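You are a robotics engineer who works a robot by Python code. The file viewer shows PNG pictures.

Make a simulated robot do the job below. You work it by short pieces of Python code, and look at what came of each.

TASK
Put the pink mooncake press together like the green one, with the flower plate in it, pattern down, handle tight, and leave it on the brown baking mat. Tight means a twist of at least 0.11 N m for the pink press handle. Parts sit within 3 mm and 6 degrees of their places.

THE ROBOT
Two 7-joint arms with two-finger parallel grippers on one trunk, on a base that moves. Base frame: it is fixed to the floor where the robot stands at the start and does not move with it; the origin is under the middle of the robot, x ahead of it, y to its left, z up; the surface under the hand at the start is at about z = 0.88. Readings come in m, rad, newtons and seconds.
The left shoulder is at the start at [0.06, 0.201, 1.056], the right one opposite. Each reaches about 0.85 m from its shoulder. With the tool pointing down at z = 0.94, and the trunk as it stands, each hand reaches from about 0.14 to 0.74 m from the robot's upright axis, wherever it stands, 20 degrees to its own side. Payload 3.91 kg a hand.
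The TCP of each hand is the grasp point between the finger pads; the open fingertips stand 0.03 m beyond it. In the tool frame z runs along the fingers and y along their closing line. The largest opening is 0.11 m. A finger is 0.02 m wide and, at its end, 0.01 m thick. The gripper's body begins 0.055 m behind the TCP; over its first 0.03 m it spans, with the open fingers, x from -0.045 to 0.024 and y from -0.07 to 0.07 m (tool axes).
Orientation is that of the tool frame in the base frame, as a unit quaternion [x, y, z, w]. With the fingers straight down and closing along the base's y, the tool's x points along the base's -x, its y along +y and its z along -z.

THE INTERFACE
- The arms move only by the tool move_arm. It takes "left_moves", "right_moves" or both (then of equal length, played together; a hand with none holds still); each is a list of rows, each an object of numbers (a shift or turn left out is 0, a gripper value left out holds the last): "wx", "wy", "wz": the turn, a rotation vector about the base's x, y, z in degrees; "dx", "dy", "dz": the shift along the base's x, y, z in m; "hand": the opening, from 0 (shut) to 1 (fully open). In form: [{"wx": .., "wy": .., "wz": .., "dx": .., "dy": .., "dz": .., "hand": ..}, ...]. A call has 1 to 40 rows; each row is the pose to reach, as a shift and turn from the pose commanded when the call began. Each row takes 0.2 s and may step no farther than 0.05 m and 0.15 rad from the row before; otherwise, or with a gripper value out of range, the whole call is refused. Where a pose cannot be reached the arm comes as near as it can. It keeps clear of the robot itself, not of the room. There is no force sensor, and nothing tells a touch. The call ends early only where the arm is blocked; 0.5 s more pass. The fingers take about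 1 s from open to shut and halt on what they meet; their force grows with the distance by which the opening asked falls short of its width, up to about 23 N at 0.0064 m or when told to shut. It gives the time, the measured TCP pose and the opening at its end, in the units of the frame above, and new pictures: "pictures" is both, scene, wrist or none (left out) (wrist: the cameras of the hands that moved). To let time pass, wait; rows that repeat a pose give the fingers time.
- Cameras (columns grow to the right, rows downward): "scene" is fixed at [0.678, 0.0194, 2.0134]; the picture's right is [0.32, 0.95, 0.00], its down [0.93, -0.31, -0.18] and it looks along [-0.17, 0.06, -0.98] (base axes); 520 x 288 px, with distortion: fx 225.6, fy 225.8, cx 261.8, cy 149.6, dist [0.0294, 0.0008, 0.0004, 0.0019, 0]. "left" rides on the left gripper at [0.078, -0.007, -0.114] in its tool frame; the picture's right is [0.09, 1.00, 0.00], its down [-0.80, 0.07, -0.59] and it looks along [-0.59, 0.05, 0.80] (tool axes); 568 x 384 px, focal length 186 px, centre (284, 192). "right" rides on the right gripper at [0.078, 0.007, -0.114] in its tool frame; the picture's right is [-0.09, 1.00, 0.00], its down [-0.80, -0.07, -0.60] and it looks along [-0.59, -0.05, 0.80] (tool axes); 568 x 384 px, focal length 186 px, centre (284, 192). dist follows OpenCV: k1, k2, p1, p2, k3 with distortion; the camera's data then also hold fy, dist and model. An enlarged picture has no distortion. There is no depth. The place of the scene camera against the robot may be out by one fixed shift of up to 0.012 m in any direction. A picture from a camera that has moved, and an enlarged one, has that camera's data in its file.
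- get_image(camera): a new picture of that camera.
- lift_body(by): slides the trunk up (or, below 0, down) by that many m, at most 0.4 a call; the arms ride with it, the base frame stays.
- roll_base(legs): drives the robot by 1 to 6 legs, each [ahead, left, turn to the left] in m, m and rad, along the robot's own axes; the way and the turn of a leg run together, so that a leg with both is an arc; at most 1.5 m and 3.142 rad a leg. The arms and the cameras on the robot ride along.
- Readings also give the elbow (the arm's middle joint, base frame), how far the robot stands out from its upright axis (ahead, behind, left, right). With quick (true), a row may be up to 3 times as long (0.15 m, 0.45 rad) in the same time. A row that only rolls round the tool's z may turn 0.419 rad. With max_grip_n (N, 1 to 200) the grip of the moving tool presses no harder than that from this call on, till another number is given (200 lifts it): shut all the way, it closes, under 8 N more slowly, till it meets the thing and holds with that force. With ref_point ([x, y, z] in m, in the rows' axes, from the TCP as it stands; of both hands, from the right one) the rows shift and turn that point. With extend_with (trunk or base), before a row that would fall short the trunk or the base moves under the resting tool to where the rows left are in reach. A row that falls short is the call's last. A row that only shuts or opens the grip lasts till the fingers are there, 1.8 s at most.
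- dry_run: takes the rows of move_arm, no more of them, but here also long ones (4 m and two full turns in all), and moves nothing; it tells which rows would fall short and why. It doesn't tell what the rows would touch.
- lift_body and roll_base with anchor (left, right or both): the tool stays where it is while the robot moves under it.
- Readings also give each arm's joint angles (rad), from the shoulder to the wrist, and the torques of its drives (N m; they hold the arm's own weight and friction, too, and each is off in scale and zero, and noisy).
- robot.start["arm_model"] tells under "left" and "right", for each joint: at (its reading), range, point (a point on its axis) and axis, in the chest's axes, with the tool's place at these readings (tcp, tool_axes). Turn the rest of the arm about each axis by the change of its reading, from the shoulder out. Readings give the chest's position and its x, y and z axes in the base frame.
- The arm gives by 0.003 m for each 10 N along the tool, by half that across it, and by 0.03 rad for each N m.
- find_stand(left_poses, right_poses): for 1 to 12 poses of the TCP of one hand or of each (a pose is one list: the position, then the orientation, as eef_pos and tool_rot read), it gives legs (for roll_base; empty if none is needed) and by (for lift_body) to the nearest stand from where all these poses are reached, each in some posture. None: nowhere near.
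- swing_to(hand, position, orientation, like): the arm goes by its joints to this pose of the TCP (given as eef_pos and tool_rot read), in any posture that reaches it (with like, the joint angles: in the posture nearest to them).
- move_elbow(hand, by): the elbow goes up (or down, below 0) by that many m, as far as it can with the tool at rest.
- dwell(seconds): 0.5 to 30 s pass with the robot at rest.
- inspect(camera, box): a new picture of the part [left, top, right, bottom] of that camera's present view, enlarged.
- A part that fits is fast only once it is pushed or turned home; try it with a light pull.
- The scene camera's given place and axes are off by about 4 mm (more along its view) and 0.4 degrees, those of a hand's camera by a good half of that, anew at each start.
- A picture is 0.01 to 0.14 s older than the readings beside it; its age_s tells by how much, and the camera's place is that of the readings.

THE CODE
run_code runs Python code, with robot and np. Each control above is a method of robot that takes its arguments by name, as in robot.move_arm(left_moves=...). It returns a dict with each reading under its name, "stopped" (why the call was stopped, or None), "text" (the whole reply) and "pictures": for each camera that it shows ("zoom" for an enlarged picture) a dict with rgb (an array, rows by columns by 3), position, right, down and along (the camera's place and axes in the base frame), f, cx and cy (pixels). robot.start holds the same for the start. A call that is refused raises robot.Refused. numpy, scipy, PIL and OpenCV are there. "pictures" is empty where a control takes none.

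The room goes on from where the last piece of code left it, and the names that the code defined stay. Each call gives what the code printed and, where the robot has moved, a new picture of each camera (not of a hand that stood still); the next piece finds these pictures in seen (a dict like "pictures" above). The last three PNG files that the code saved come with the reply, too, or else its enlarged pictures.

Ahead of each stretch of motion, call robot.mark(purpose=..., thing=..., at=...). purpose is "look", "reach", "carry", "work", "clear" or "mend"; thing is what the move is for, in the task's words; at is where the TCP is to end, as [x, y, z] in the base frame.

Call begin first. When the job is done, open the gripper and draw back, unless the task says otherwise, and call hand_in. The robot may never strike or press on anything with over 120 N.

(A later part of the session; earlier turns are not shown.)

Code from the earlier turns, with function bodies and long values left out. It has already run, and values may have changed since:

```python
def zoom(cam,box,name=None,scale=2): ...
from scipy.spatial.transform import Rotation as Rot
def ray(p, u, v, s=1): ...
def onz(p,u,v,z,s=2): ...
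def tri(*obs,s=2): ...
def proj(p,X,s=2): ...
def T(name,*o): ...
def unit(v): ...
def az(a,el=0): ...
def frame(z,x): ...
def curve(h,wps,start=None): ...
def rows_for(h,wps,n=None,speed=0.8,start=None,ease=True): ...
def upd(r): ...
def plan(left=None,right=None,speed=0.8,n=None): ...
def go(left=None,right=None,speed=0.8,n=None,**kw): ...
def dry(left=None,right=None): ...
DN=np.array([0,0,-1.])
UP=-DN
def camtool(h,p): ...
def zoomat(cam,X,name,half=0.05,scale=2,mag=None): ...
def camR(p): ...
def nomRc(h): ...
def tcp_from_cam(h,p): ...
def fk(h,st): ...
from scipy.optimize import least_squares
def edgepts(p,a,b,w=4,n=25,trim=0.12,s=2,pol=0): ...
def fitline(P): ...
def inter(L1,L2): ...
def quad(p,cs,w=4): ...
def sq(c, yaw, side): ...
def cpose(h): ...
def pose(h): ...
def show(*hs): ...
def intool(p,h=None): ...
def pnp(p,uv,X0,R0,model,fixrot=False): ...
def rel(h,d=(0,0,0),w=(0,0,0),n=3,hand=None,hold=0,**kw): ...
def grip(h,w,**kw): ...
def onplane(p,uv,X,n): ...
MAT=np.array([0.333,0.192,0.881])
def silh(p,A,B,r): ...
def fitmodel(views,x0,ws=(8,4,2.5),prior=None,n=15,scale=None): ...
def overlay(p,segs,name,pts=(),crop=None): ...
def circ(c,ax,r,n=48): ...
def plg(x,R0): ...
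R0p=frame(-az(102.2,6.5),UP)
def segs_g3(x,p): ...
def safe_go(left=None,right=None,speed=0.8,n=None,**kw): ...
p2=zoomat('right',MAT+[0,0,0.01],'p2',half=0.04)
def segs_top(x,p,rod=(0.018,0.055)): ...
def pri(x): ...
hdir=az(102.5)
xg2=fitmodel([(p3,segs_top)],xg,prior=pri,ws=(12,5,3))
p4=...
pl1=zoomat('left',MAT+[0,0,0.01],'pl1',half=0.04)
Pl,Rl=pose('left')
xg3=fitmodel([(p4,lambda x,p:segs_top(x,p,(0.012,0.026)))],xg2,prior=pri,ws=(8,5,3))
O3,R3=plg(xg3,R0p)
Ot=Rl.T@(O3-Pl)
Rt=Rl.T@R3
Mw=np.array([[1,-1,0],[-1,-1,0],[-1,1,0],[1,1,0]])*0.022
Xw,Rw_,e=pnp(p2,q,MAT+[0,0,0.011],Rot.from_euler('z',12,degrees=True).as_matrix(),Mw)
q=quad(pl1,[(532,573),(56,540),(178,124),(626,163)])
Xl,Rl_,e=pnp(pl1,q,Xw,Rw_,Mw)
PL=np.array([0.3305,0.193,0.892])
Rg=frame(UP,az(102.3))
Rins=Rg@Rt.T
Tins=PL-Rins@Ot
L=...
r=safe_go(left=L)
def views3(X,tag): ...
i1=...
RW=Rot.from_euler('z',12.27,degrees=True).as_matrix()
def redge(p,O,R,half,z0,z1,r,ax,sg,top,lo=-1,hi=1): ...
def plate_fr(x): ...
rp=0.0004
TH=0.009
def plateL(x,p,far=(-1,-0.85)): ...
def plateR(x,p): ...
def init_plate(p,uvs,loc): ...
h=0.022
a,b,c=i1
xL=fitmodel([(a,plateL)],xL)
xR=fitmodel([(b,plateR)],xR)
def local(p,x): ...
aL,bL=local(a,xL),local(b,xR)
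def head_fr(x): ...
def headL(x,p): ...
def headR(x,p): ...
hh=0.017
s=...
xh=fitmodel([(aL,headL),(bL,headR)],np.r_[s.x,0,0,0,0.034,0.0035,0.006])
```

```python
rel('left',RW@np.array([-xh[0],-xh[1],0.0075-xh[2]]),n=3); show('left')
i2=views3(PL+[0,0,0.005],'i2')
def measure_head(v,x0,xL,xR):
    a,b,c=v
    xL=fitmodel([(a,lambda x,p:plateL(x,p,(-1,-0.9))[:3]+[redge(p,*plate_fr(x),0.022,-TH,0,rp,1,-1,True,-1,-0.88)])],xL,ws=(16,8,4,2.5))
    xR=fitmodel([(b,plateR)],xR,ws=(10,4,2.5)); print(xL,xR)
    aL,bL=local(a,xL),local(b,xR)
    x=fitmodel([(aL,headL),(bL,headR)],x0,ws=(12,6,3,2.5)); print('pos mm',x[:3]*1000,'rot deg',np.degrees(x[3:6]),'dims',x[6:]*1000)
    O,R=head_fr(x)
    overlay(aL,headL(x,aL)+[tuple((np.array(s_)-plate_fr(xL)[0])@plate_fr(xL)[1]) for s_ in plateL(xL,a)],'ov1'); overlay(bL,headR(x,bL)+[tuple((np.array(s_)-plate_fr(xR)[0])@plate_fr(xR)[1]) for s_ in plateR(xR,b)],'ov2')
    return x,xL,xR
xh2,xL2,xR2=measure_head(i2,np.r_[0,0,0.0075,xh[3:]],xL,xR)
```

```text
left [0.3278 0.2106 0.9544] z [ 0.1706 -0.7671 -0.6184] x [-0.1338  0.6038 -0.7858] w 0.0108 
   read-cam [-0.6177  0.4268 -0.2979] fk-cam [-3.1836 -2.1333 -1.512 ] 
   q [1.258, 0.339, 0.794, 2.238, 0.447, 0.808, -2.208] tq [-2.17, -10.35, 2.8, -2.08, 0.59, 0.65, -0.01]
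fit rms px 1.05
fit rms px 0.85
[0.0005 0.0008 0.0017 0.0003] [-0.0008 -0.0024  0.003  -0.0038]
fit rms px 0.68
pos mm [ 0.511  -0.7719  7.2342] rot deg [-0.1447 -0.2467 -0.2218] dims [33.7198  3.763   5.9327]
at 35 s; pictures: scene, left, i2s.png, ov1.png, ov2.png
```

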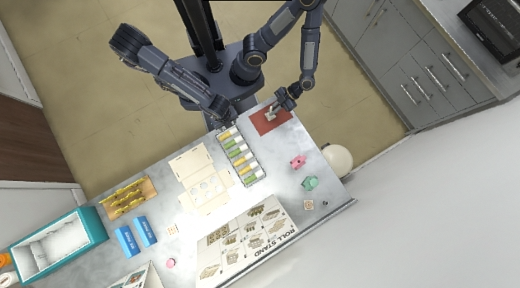

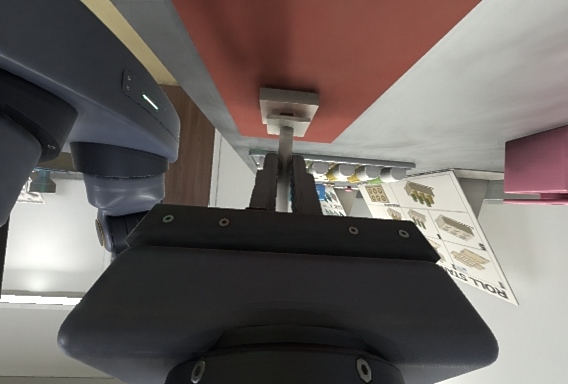

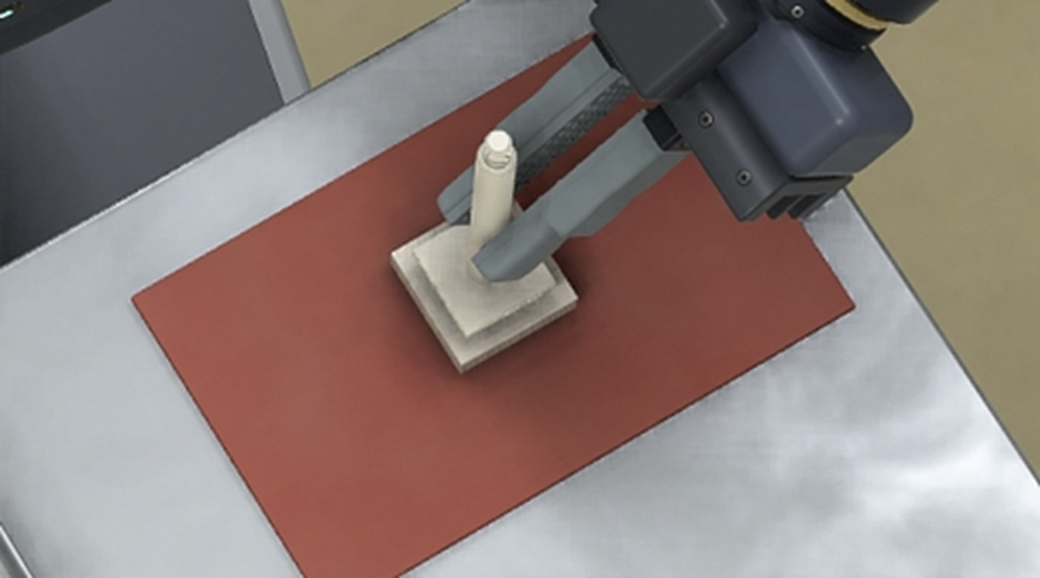

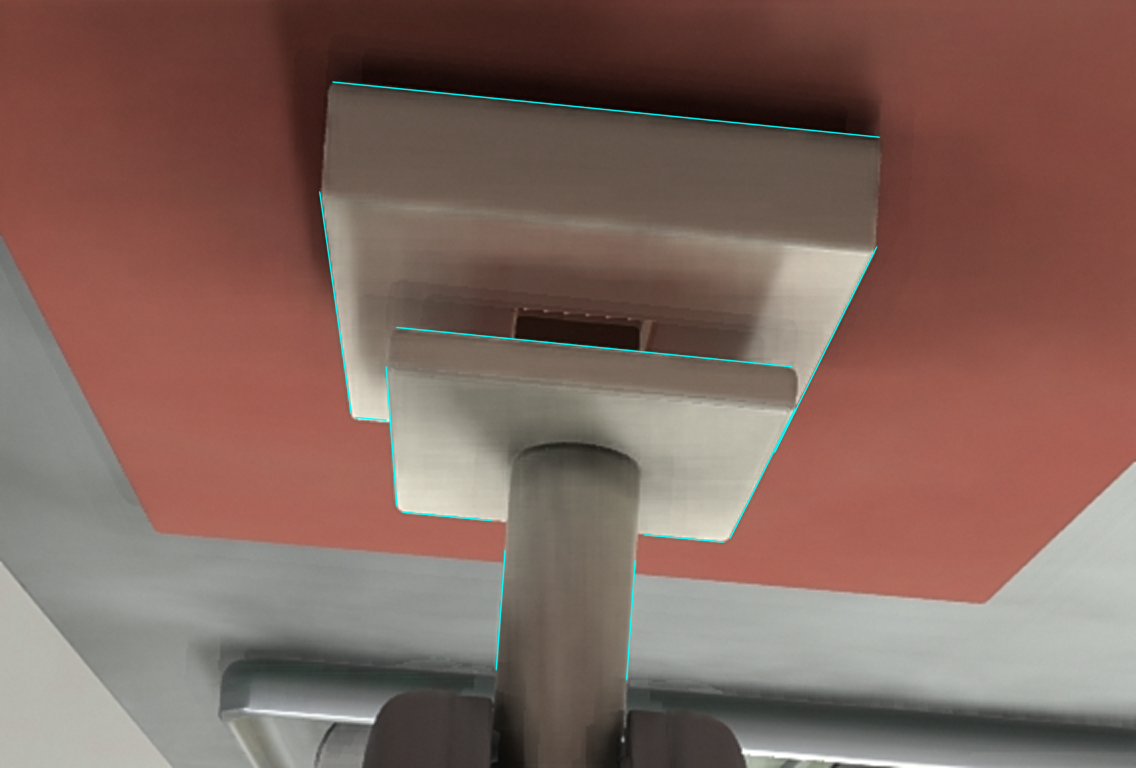

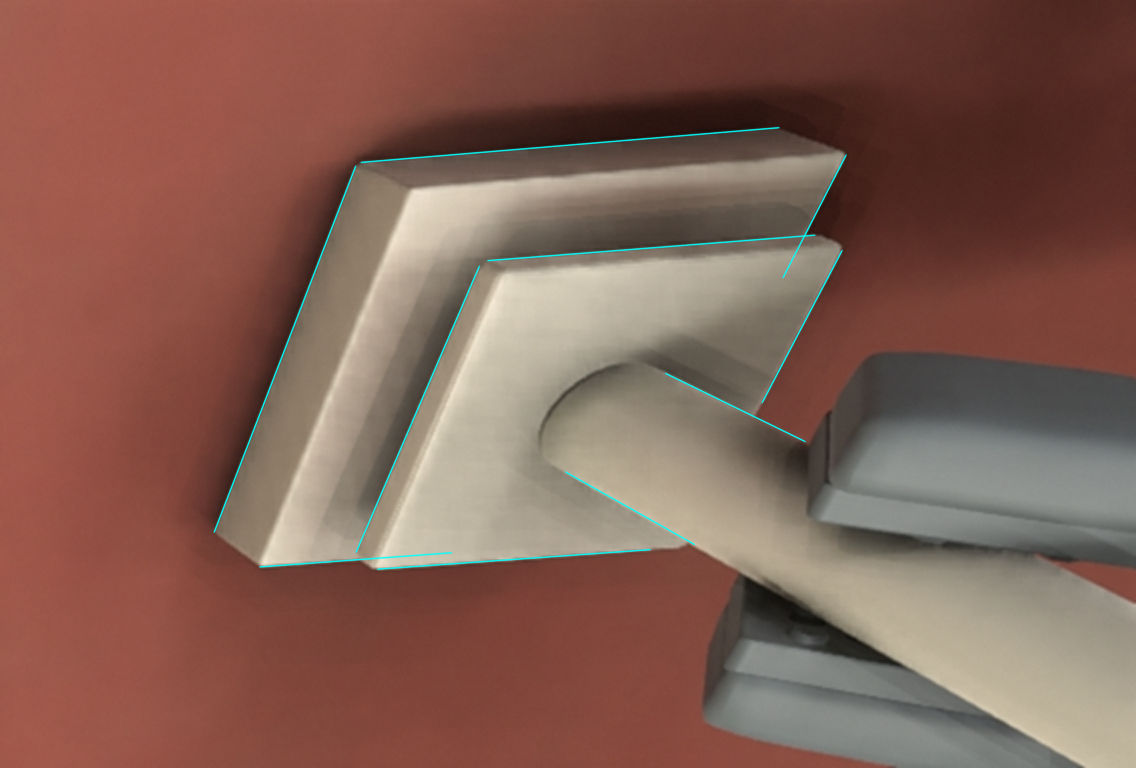

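```python
def mv(h,ds,hand=None,**kw):
    rows=[dict(zip(['dx','dy','dz','wx','wy','wz'],map(float,np.r_[d,np.zeros(6-len(d))]))) for d in ds]
    if hand is not None:
        for r_ in rows: r_['hand']=hand/0.11
    return upd(robot.move_arm(**{h+'_moves':rows},**kw))
robot.mark(purpose='work',thing='plunger into flower plate',at=(Tins+[0.001,-0.003,0]).tolist())
c_=RW@np.array([-xh2[0],-xh2[1],0])
mv('left',[c_+[0,0,-0.0006],c_+[0,0,-0.002],c_+[0,0,-0.0036],c_+[0,0,-0.005]]); show('left')
i3=views3(PL+[0,0,0.005],'i3')
def plateR(x,p):
    O,R=plate_fr(x); E=lambda *a:redge(p,O,R,0.022,-TH,0,rp,*a)
    return [E(1,-1,False),E(0,-1,False),E(0,1,True,-1,-0.5),E(1,1,True,-1,-0.6)]
xh3,xL3,xR3=measure_head(i3,np.r_[0,0,0.003,xh2[3:]],xL2,xR2)
```

```text
left [0.3254 0.2099 0.9494] z [ 0.1702 -0.7674 -0.6182] x [-0.1337  0.6035 -0.7861] w 0.0108 
   read-cam [ 0.9286  0.5427 -1.3428] fk-cam [-1.3155 -0.0403 -1.2477] 
   q [1.257, 0.354, 0.785, 2.239, 0.438, 0.796, -2.211] tq [-2.7, -9.54, 2.37, -2.13, 0.4, 0.49, -0.01]
fit rms px 1.07
fit rms px 0.46
[-0.0013  0.0002  0.0008 -0.    ] [-0.0008 -0.0023  0.0029 -0.0039]
fit rms px 0.76
pos mm [-0.2584 -0.314   3.2123] rot deg [-0.1718 -0.1243 -0.2377] dims [33.6713  3.7514  5.9589]
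at 36 s; pictures: scene, left, i3s.png, ov1.png, ov2.png
```

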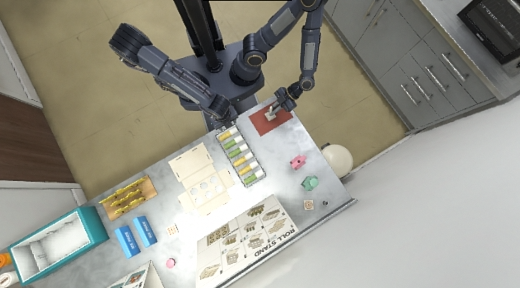

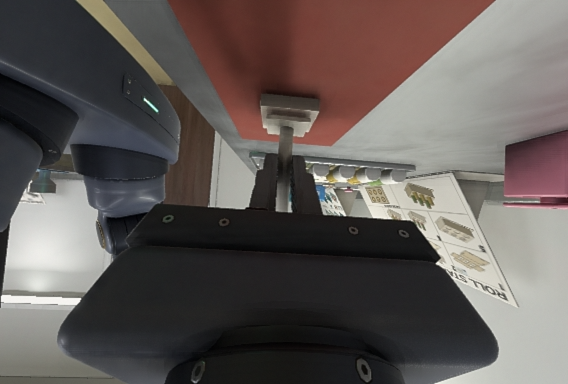

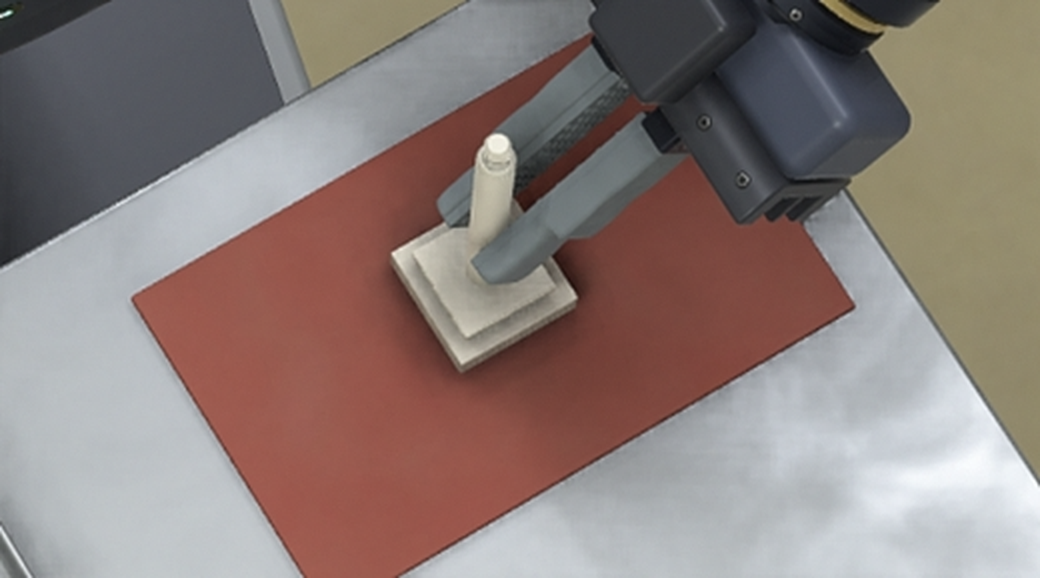

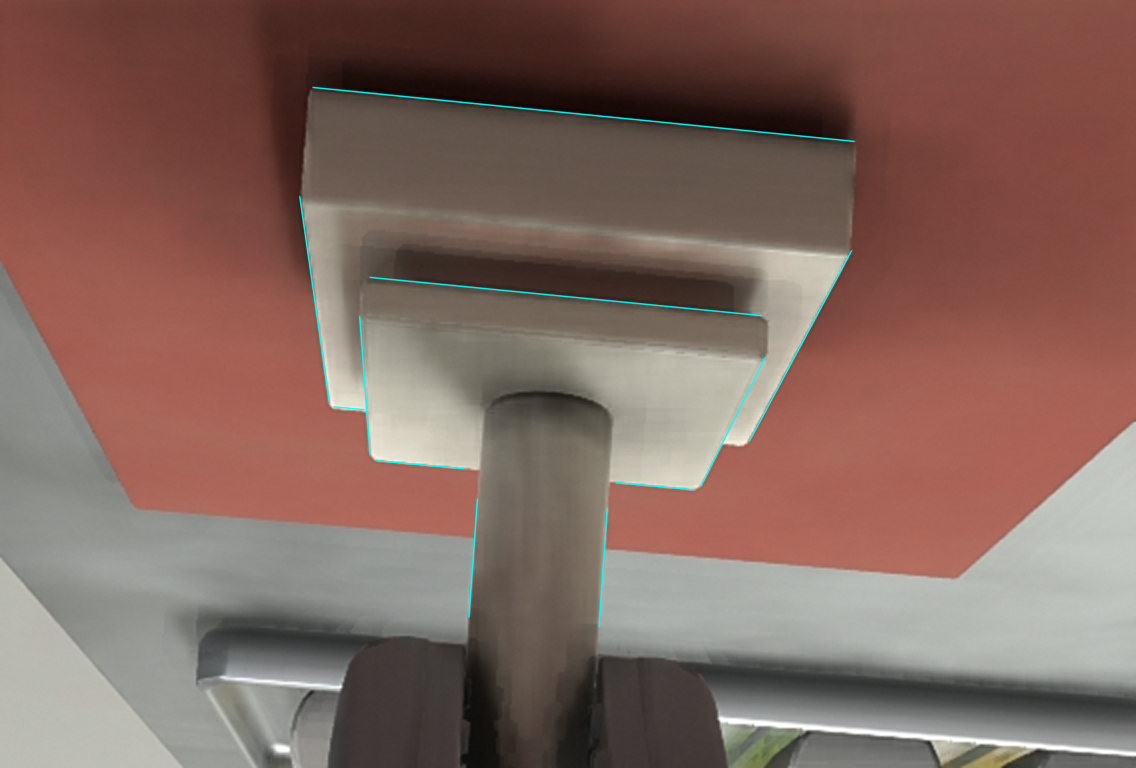

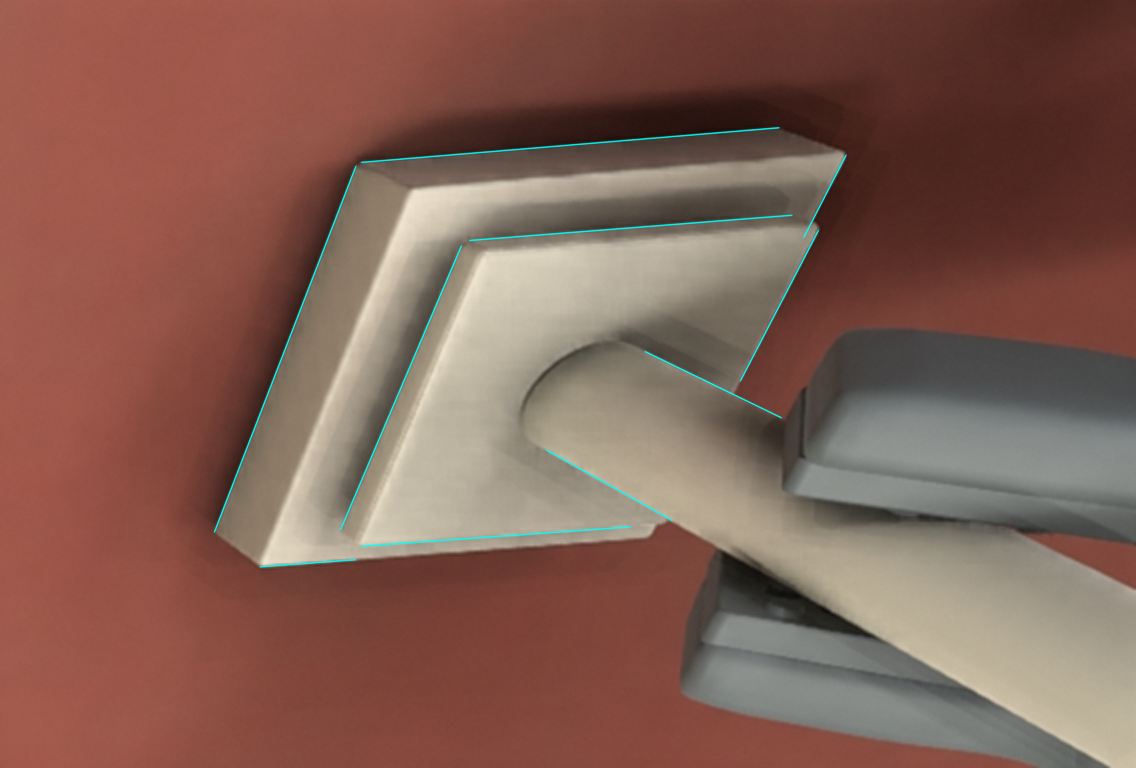

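```python
tv=az(102.27); nv=az(12.27)
mv('left',[0.0002*nv+[0,0,-0.0015],0.0002*nv+[0,0,-0.003],0.0002*nv-0.0004*tv+[0,0,-0.0045],0.0002*nv-0.0008*tv+[0,0,-0.0057]]); show('left')
i4=views3(PL+[0,0,0.005],'i4')
xh4,xL4,xR4=measure_head(i4,np.r_[0,0,0.0006,xh3[3:]],xL3,xR3)
```

```text
left [0.3256 0.2106 0.9471] z [ 0.1707 -0.7696 -0.6153] x [-0.1325  0.6009 -0.7883] w 0.0108 
   read-cam [ 0.4747  0.789  -0.9448] fk-cam [-2.1577 -1.2397 -1.3087] 
   q [1.255, 0.368, 0.78, 2.238, 0.433, 0.791, -2.217] tq [-1.87, -8.33, 0.52, -1.24, -0.67, -0.81, -0.07]
fit rms px 1.35
fit rms px 0.17
[-0.0011  0.0005  0.0011 -0.0017] [-0.0009 -0.0021  0.0026 -0.0001]
fit rms px 1.15
pos mm [0.0011 0.4132 0.3797] rot deg [ 1.4882 -0.259   0.0555] dims [32.7889  4.8541  5.9574]
at 37 s; pictures: scene, i4s.png, ov1.png, ov2.png
```

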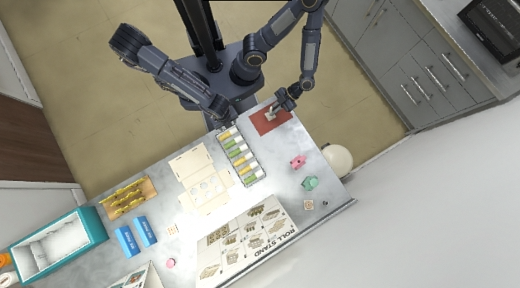

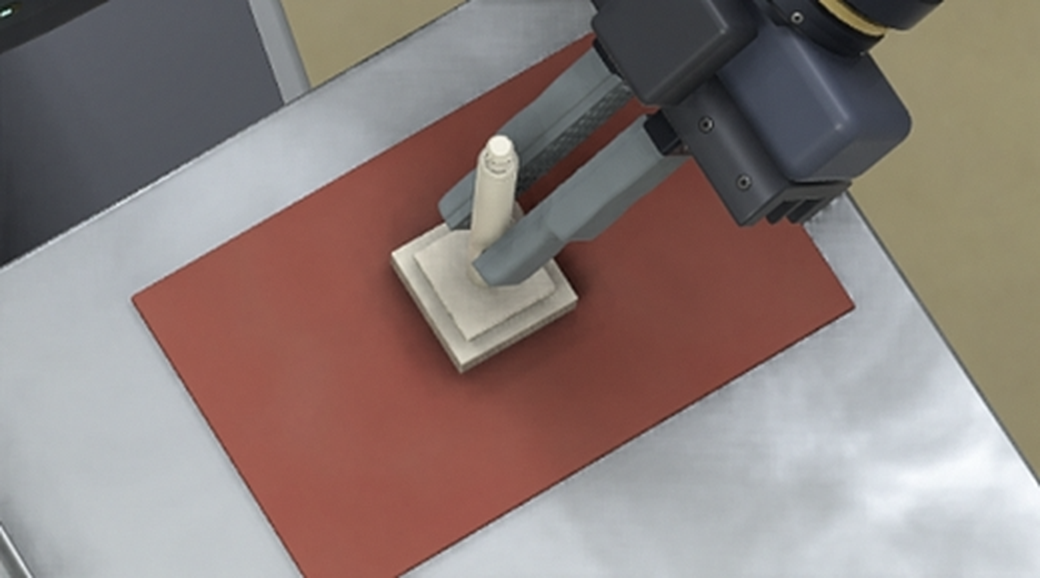

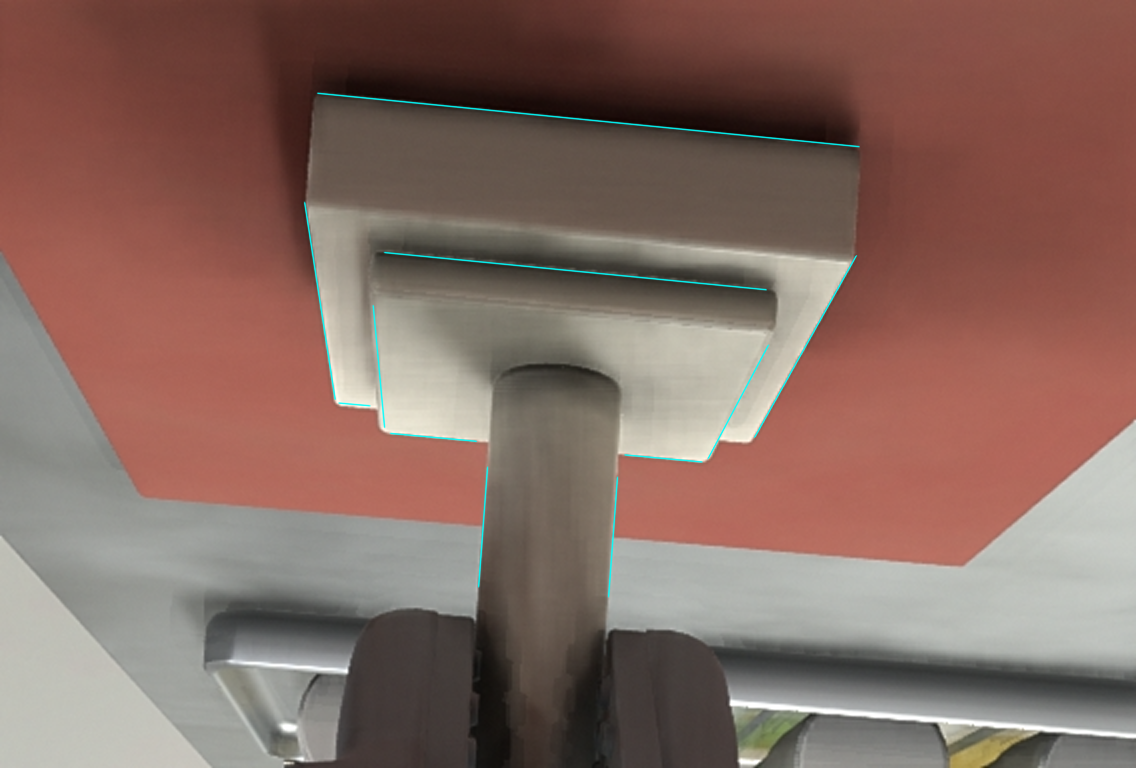

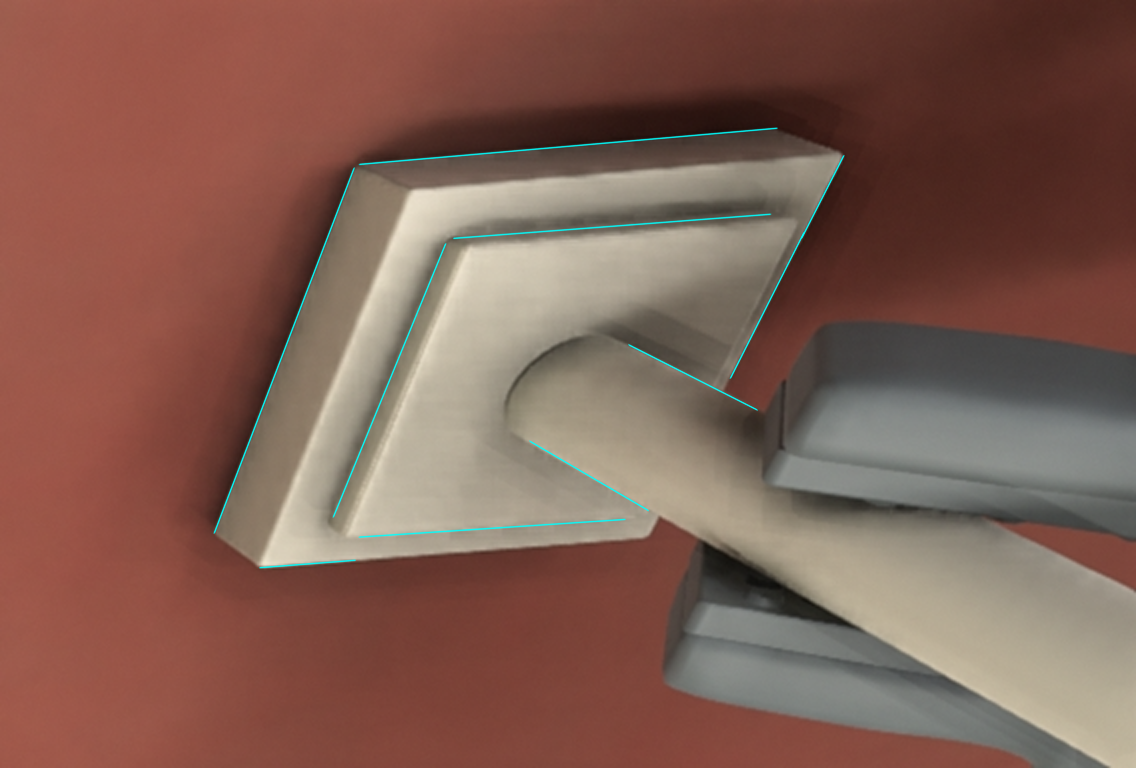

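```python
def measure_head2(v,x0,xL,xR,draw=True):
    a,b,c=v
    xL=fitmodel([(a,lambda x,p:plateL(x,p,(-1,-0.87)))],xL,ws=(20,10,4,2.5))
    xR=fitmodel([(b,plateR)],xR,ws=(10,4,2.5)); print('plate',xL*1000,xR*1000)
    aL,bL=local(a,xL),local(b,xR)
    pr=lambda x:np.r_[(x[6:]-[0.03372,0.00375,0.00595])/1e-6]
    hR=lambda x,p:[s_ for i,s_ in enumerate(headR(x,p)) if i!=3]
    x=fitmodel([(aL,headL),(bL,hR)],x0,ws=(6,3,2.5),prior=pr); print('pos mm',x[:3]*1000,'rot deg',np.degrees(x[3:6]))
    if draw: overlay(aL,headL(x,aL),'ov1'); overlay(bL,hR(x,bL),'ov2')
    return x,xL,xR
xh4,xL4,xR4=measure_head2(i4,np.r_[0,0,0.0006,0,0,0,xh3[6:]],xL3,xR3,False)
mv('left',[-0.0004*tv+[0,0,-0.0015],-0.0009*tv+[0,0,-0.003]]); show('left')
i5=views3(PL+[0,0,0.005],'i5')
xh5,xL5,xR5=measure_head2(i5,xh4,xL4,xR4)
```

```text
fit rms px 1.35
fit rms px 0.17
plate [-1.0947  0.4709  1.0961 -1.7342] [-0.9258 -2.0989  2.5968 -0.1447]
fit rms px 0.95
pos mm [-0.076   0.0781  0.8396] rot deg [ 0.0388 -0.0472 -0.3437]
left [0.3263 0.2102 0.9473] z [ 0.1716 -0.7738 -0.6097] x [-0.13    0.5957 -0.7926] w 0.0106 
   read-cam [ 0.5652  0.9744 -1.7318] fk-cam [-2.6901  0.5835 -1.1053] 
   q [1.257, 0.377, 0.78, 2.236, 0.435, 0.789, -2.222] tq [-0.7, -7.89, -0.82, -0.19, -1.51, -1.55, -0.07]
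fit rms px 1.15
fit rms px 0.2
plate [-0.4253  0.0042  1.6372 -2.0551] [-0.8912 -1.7656  3.2676 -4.3252]
fit rms px 0.99
pos mm [-0.0668  0.0484  0.7738] rot deg [ 0.2563 -0.0594 -0.3758]
at 37 s; pictures: scene, i5s.png, ov1.png, ov2.png
```

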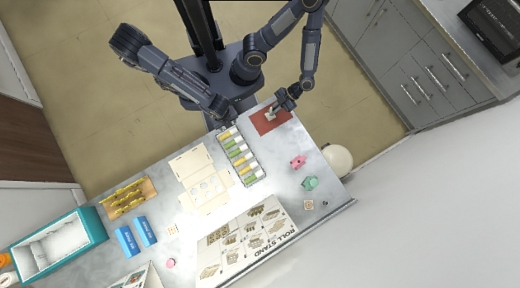

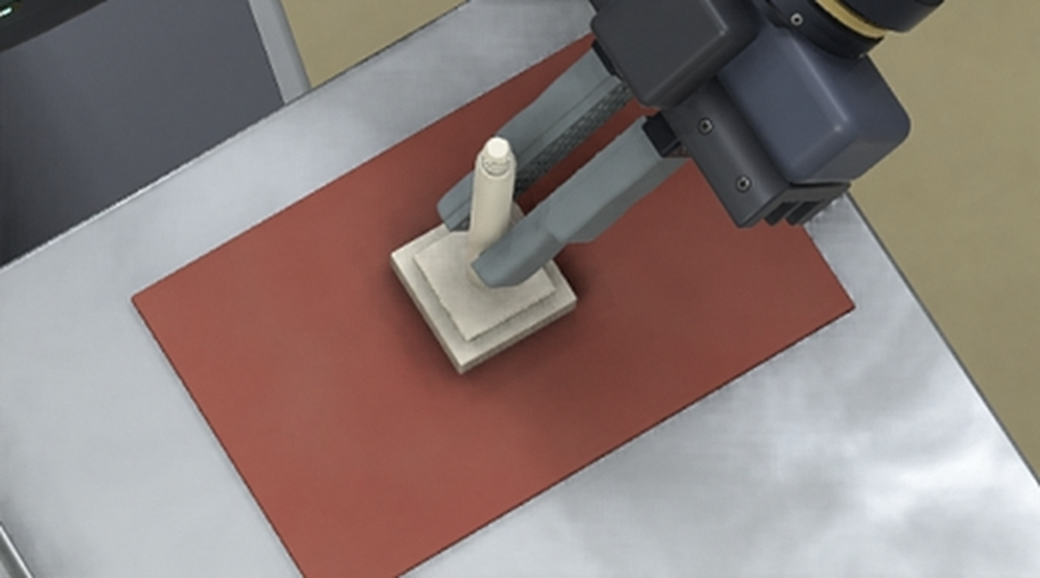

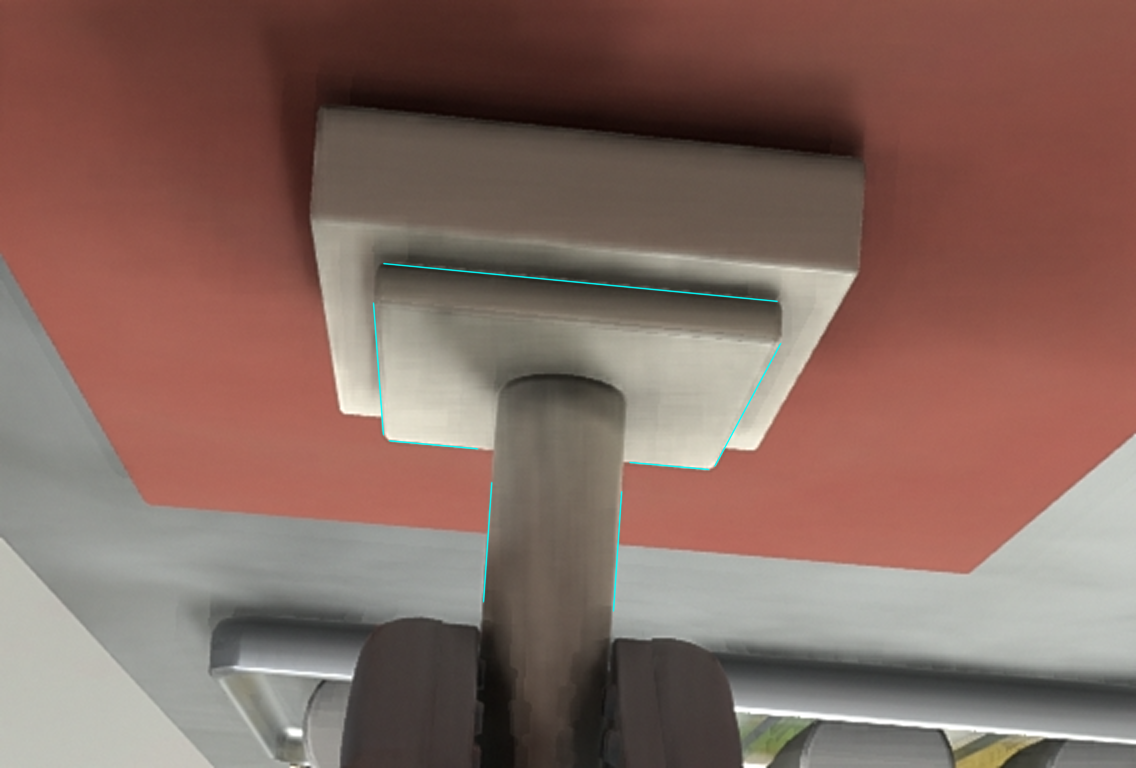

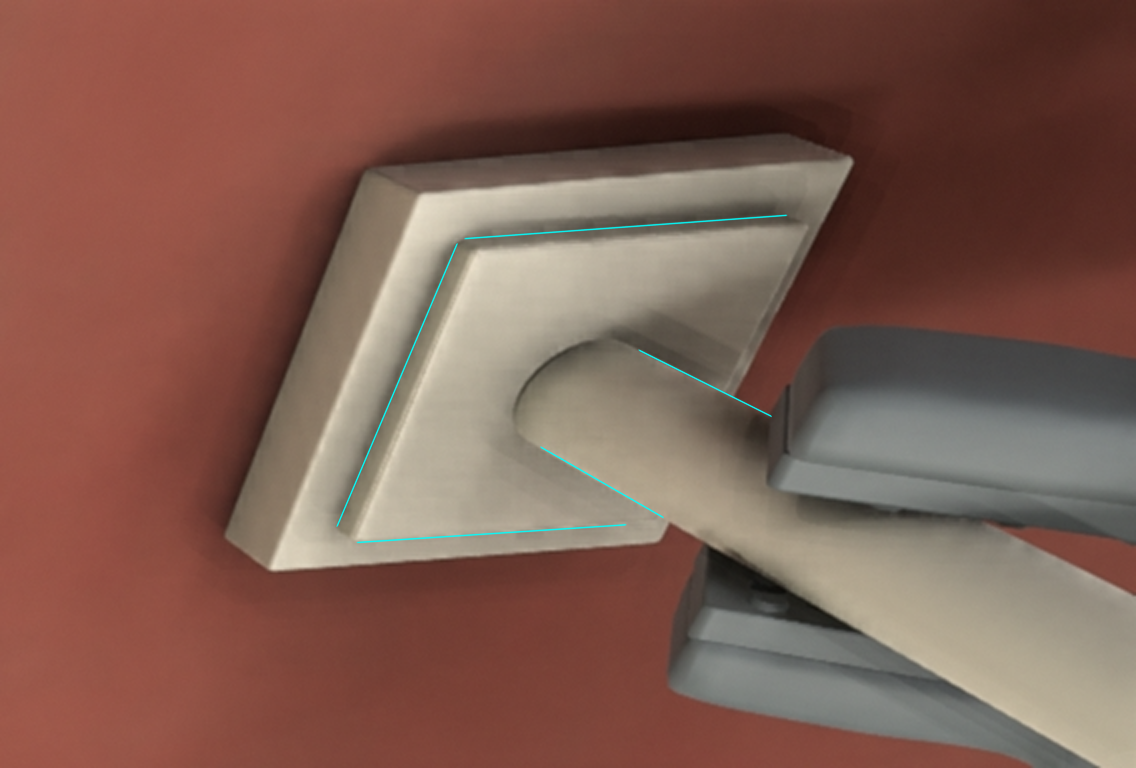

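```python
# socket depth from an earlier view
for uv in [(303,285),(428,293),(400,408),(275,398)]: print((Rl_.T@(onplane(pl1,uv,Xl,Rl_[:,2])-Xl)*1000).round(2))
o,d=ray(pl1,351,302,2); o=Rl_.T@(o-Xl); d=Rl_.T@d; print('socket floor corner',(o+d*(-0.0060-o[0])/d[0])*1000)
o,d=ray(pl1,706,203,2); o=Rl_.T@(o-Xl); d=Rl_.T@d; print('plate bottom corner',(o+d*(0.022-o[0])/d[0])*1000)
mv('left',[0.001*tv+[0,0,0.0035],0.0017*tv+[0,0,0.007],0.0017*tv+[0,0,0.0105]]); show('left')
i6=views3(PL+[0,0,0.005],'i6')
```

```text
[-5.99  5.85 -0.  ]
[5.88 6.11 0.  ]
[ 6.09 -6.14  0.  ]
[-5.69 -6.12 -0.  ]
socket floor corner [-6.      5.6061 -4.1687]
plate bottom corner [22.     21.4375 -8.5723]
left [0.3247 0.2101 0.9519] z [ 0.1696 -0.766  -0.6201] x [-0.1311  0.6061 -0.7845] w 0.0108 
   read-cam [ 1.9073  0.196  -2.412 ] fk-cam [ 0.3176  0.2611 -1.5308] 
   q [1.257, 0.347, 0.787, 2.241, 0.44, 0.798, -2.211] tq [-2.18, -9.7, 2.89, -1.82, 0.61, 0.64, -0.02]
at 38 s; pictures: scene, left, i6l.png, i6r.png, i6s.png
```

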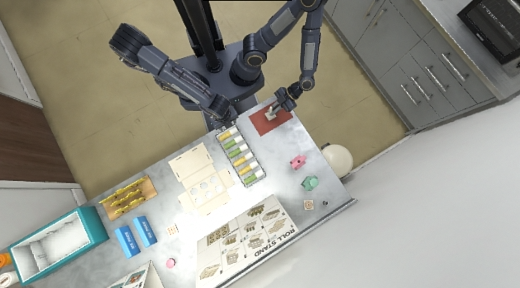

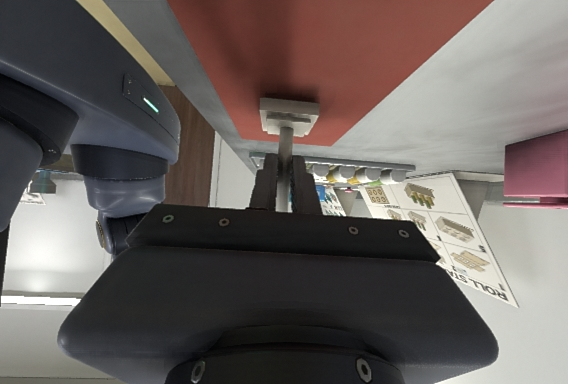

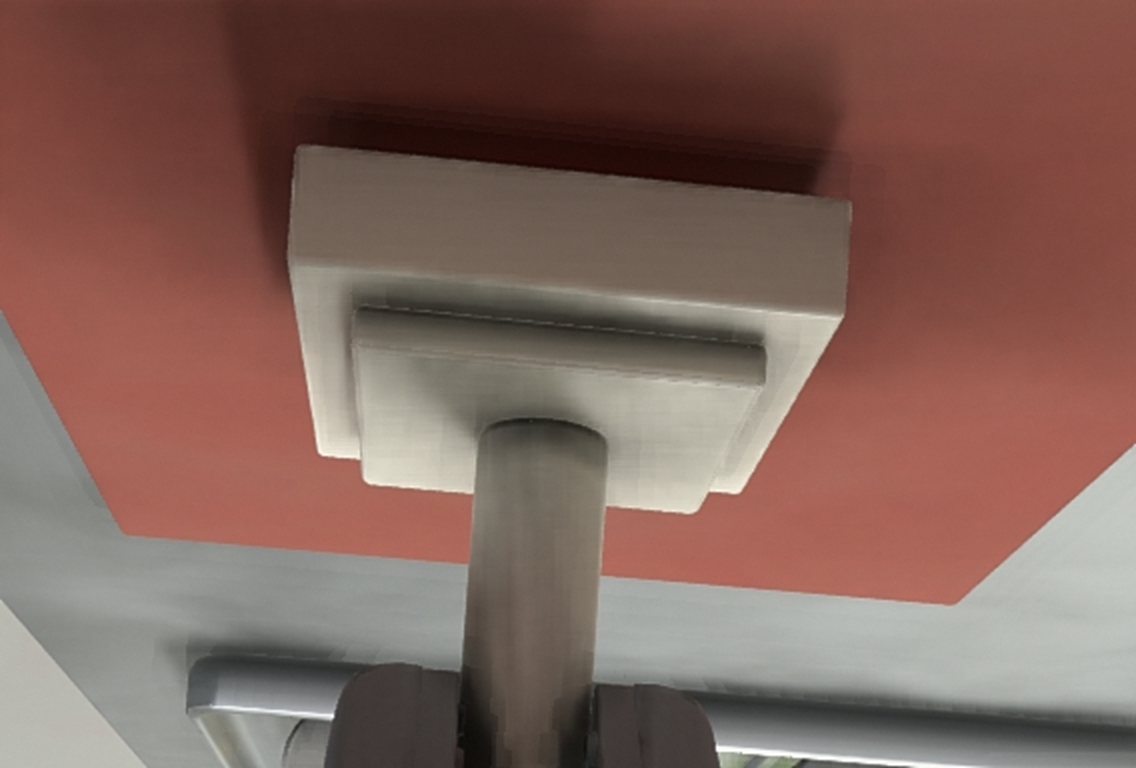

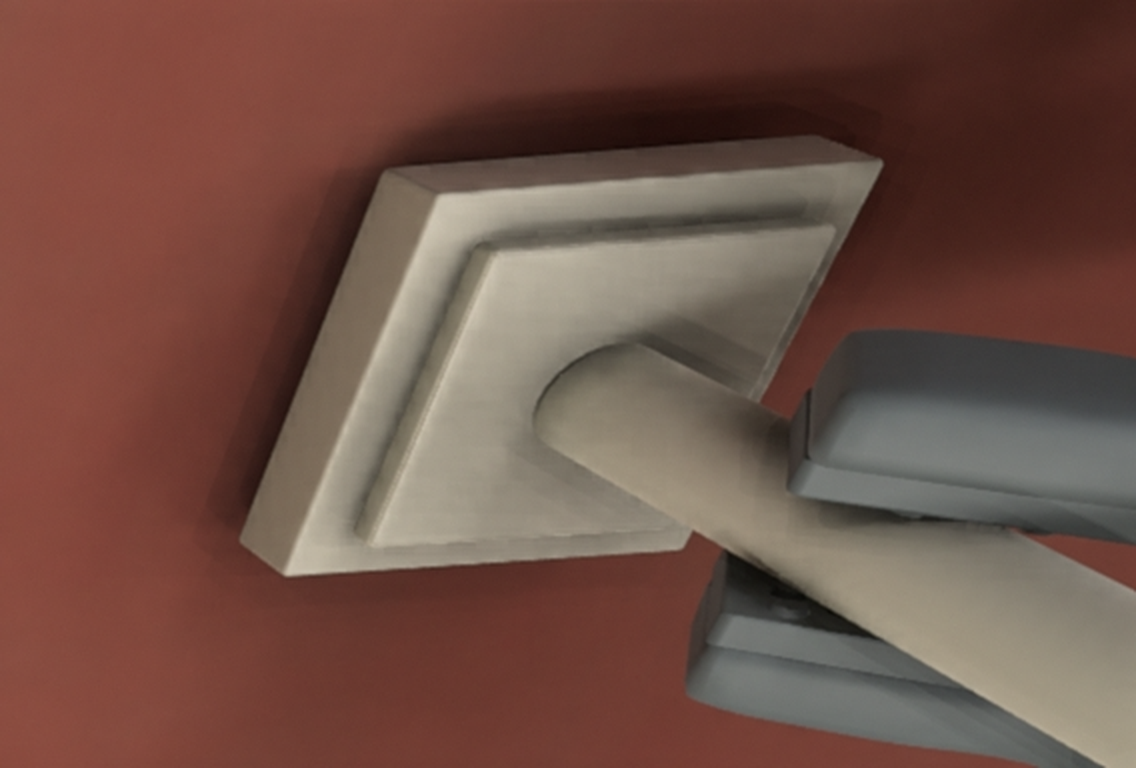

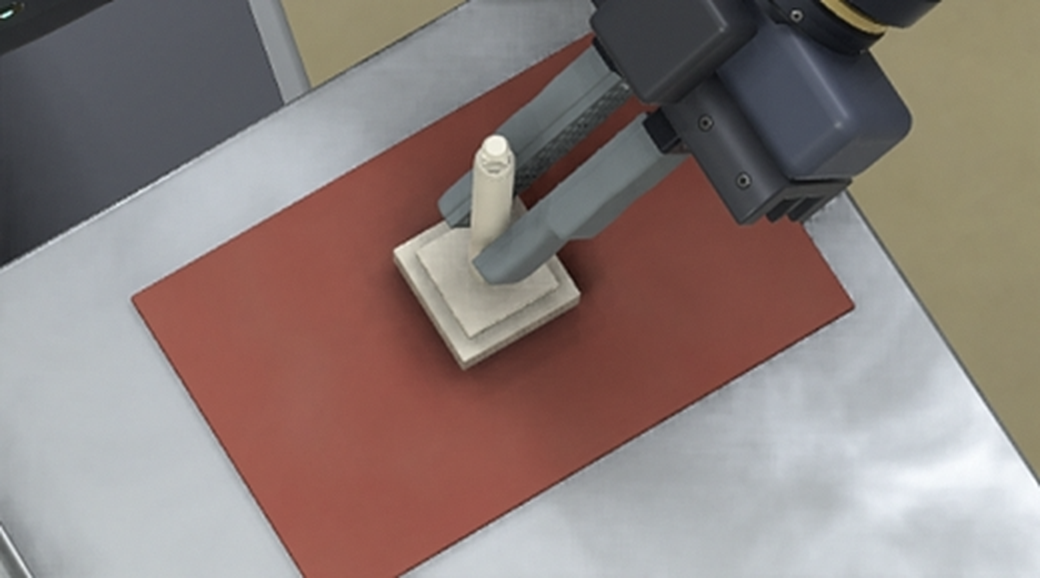

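```python
robot.mark(purpose='carry',thing='plunger with flower plate',at=[0.3255,0.2103,0.947])
mv('left',[[0,0,-0.0025],[0,0,-0.0046]]); show('left')
robot.mark(purpose='clear',thing='plunger with flower plate',at=[0.315,0.26,0.96])
grip('left',0.072)
SL=np.array([0.6035,0.2350,0.879]); ts=az(108.4)
b_=np.radians(52); Rs=frame(-np.sin(b_)*ts+np.cos(b_)*DN,DN)
Ts=SL+[0,0,0.038]-0.022*Rs[:,2]; print(Ts)
Pl,Rl=pose('left')
robot.mark(purpose='reach',thing='pink sleeve',at=Ts.tolist())
r=safe_go(left=[(Pl+0.04*tv+[0,0,0.008],Rl,None),(Pl+0.055*tv+0.06*nv+[0,0,0.012],Rl,None),(Ts+0.06*ts+[0,0,0.012],Rs,None)])
v1=zoomat('left',SL+[0,0,0.035],'v1',half=0.06); w1=zoomat('right',PL+[0,0,0.055],'w1',half=0.075)
```

```text
left [0.3247 0.2113 0.9473] z [ 0.1704 -0.7672 -0.6184] x [-0.1335  0.6038 -0.7859] w 0.0108 
   read-cam [ 0.9297  0.4406 -1.5089] fk-cam [ 0.304  -0.1856 -0.1456] 
   q [1.257, 0.361, 0.782, 2.241, 0.435, 0.789, -2.217] tq [-1.89, -9.26, 2.52, -1.0, 0.33, 0.43, -0.04]
left width 0.0719 t 39.7
[0.598  0.2514 0.9305]
rows 11 t 42.4
left [0.5809 0.3061 0.9426] z [ 0.2383 -0.7519 -0.6147] x [-0.1973  0.5823 -0.7887] w 0.0719 
   read-cam [ 0.1911  0.7692 -1.4734] fk-cam [-0.3336  0.5128  1.4495] 
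   q [0.773, 0.878, 0.576, 1.197, 0.164, 1.119, -1.759] tq [-5.33, -18.38, 4.72, -4.03, 0.86, 0.17, -0.05]
at 42 s; pictures: scene, left, v1.png, w1.png
```

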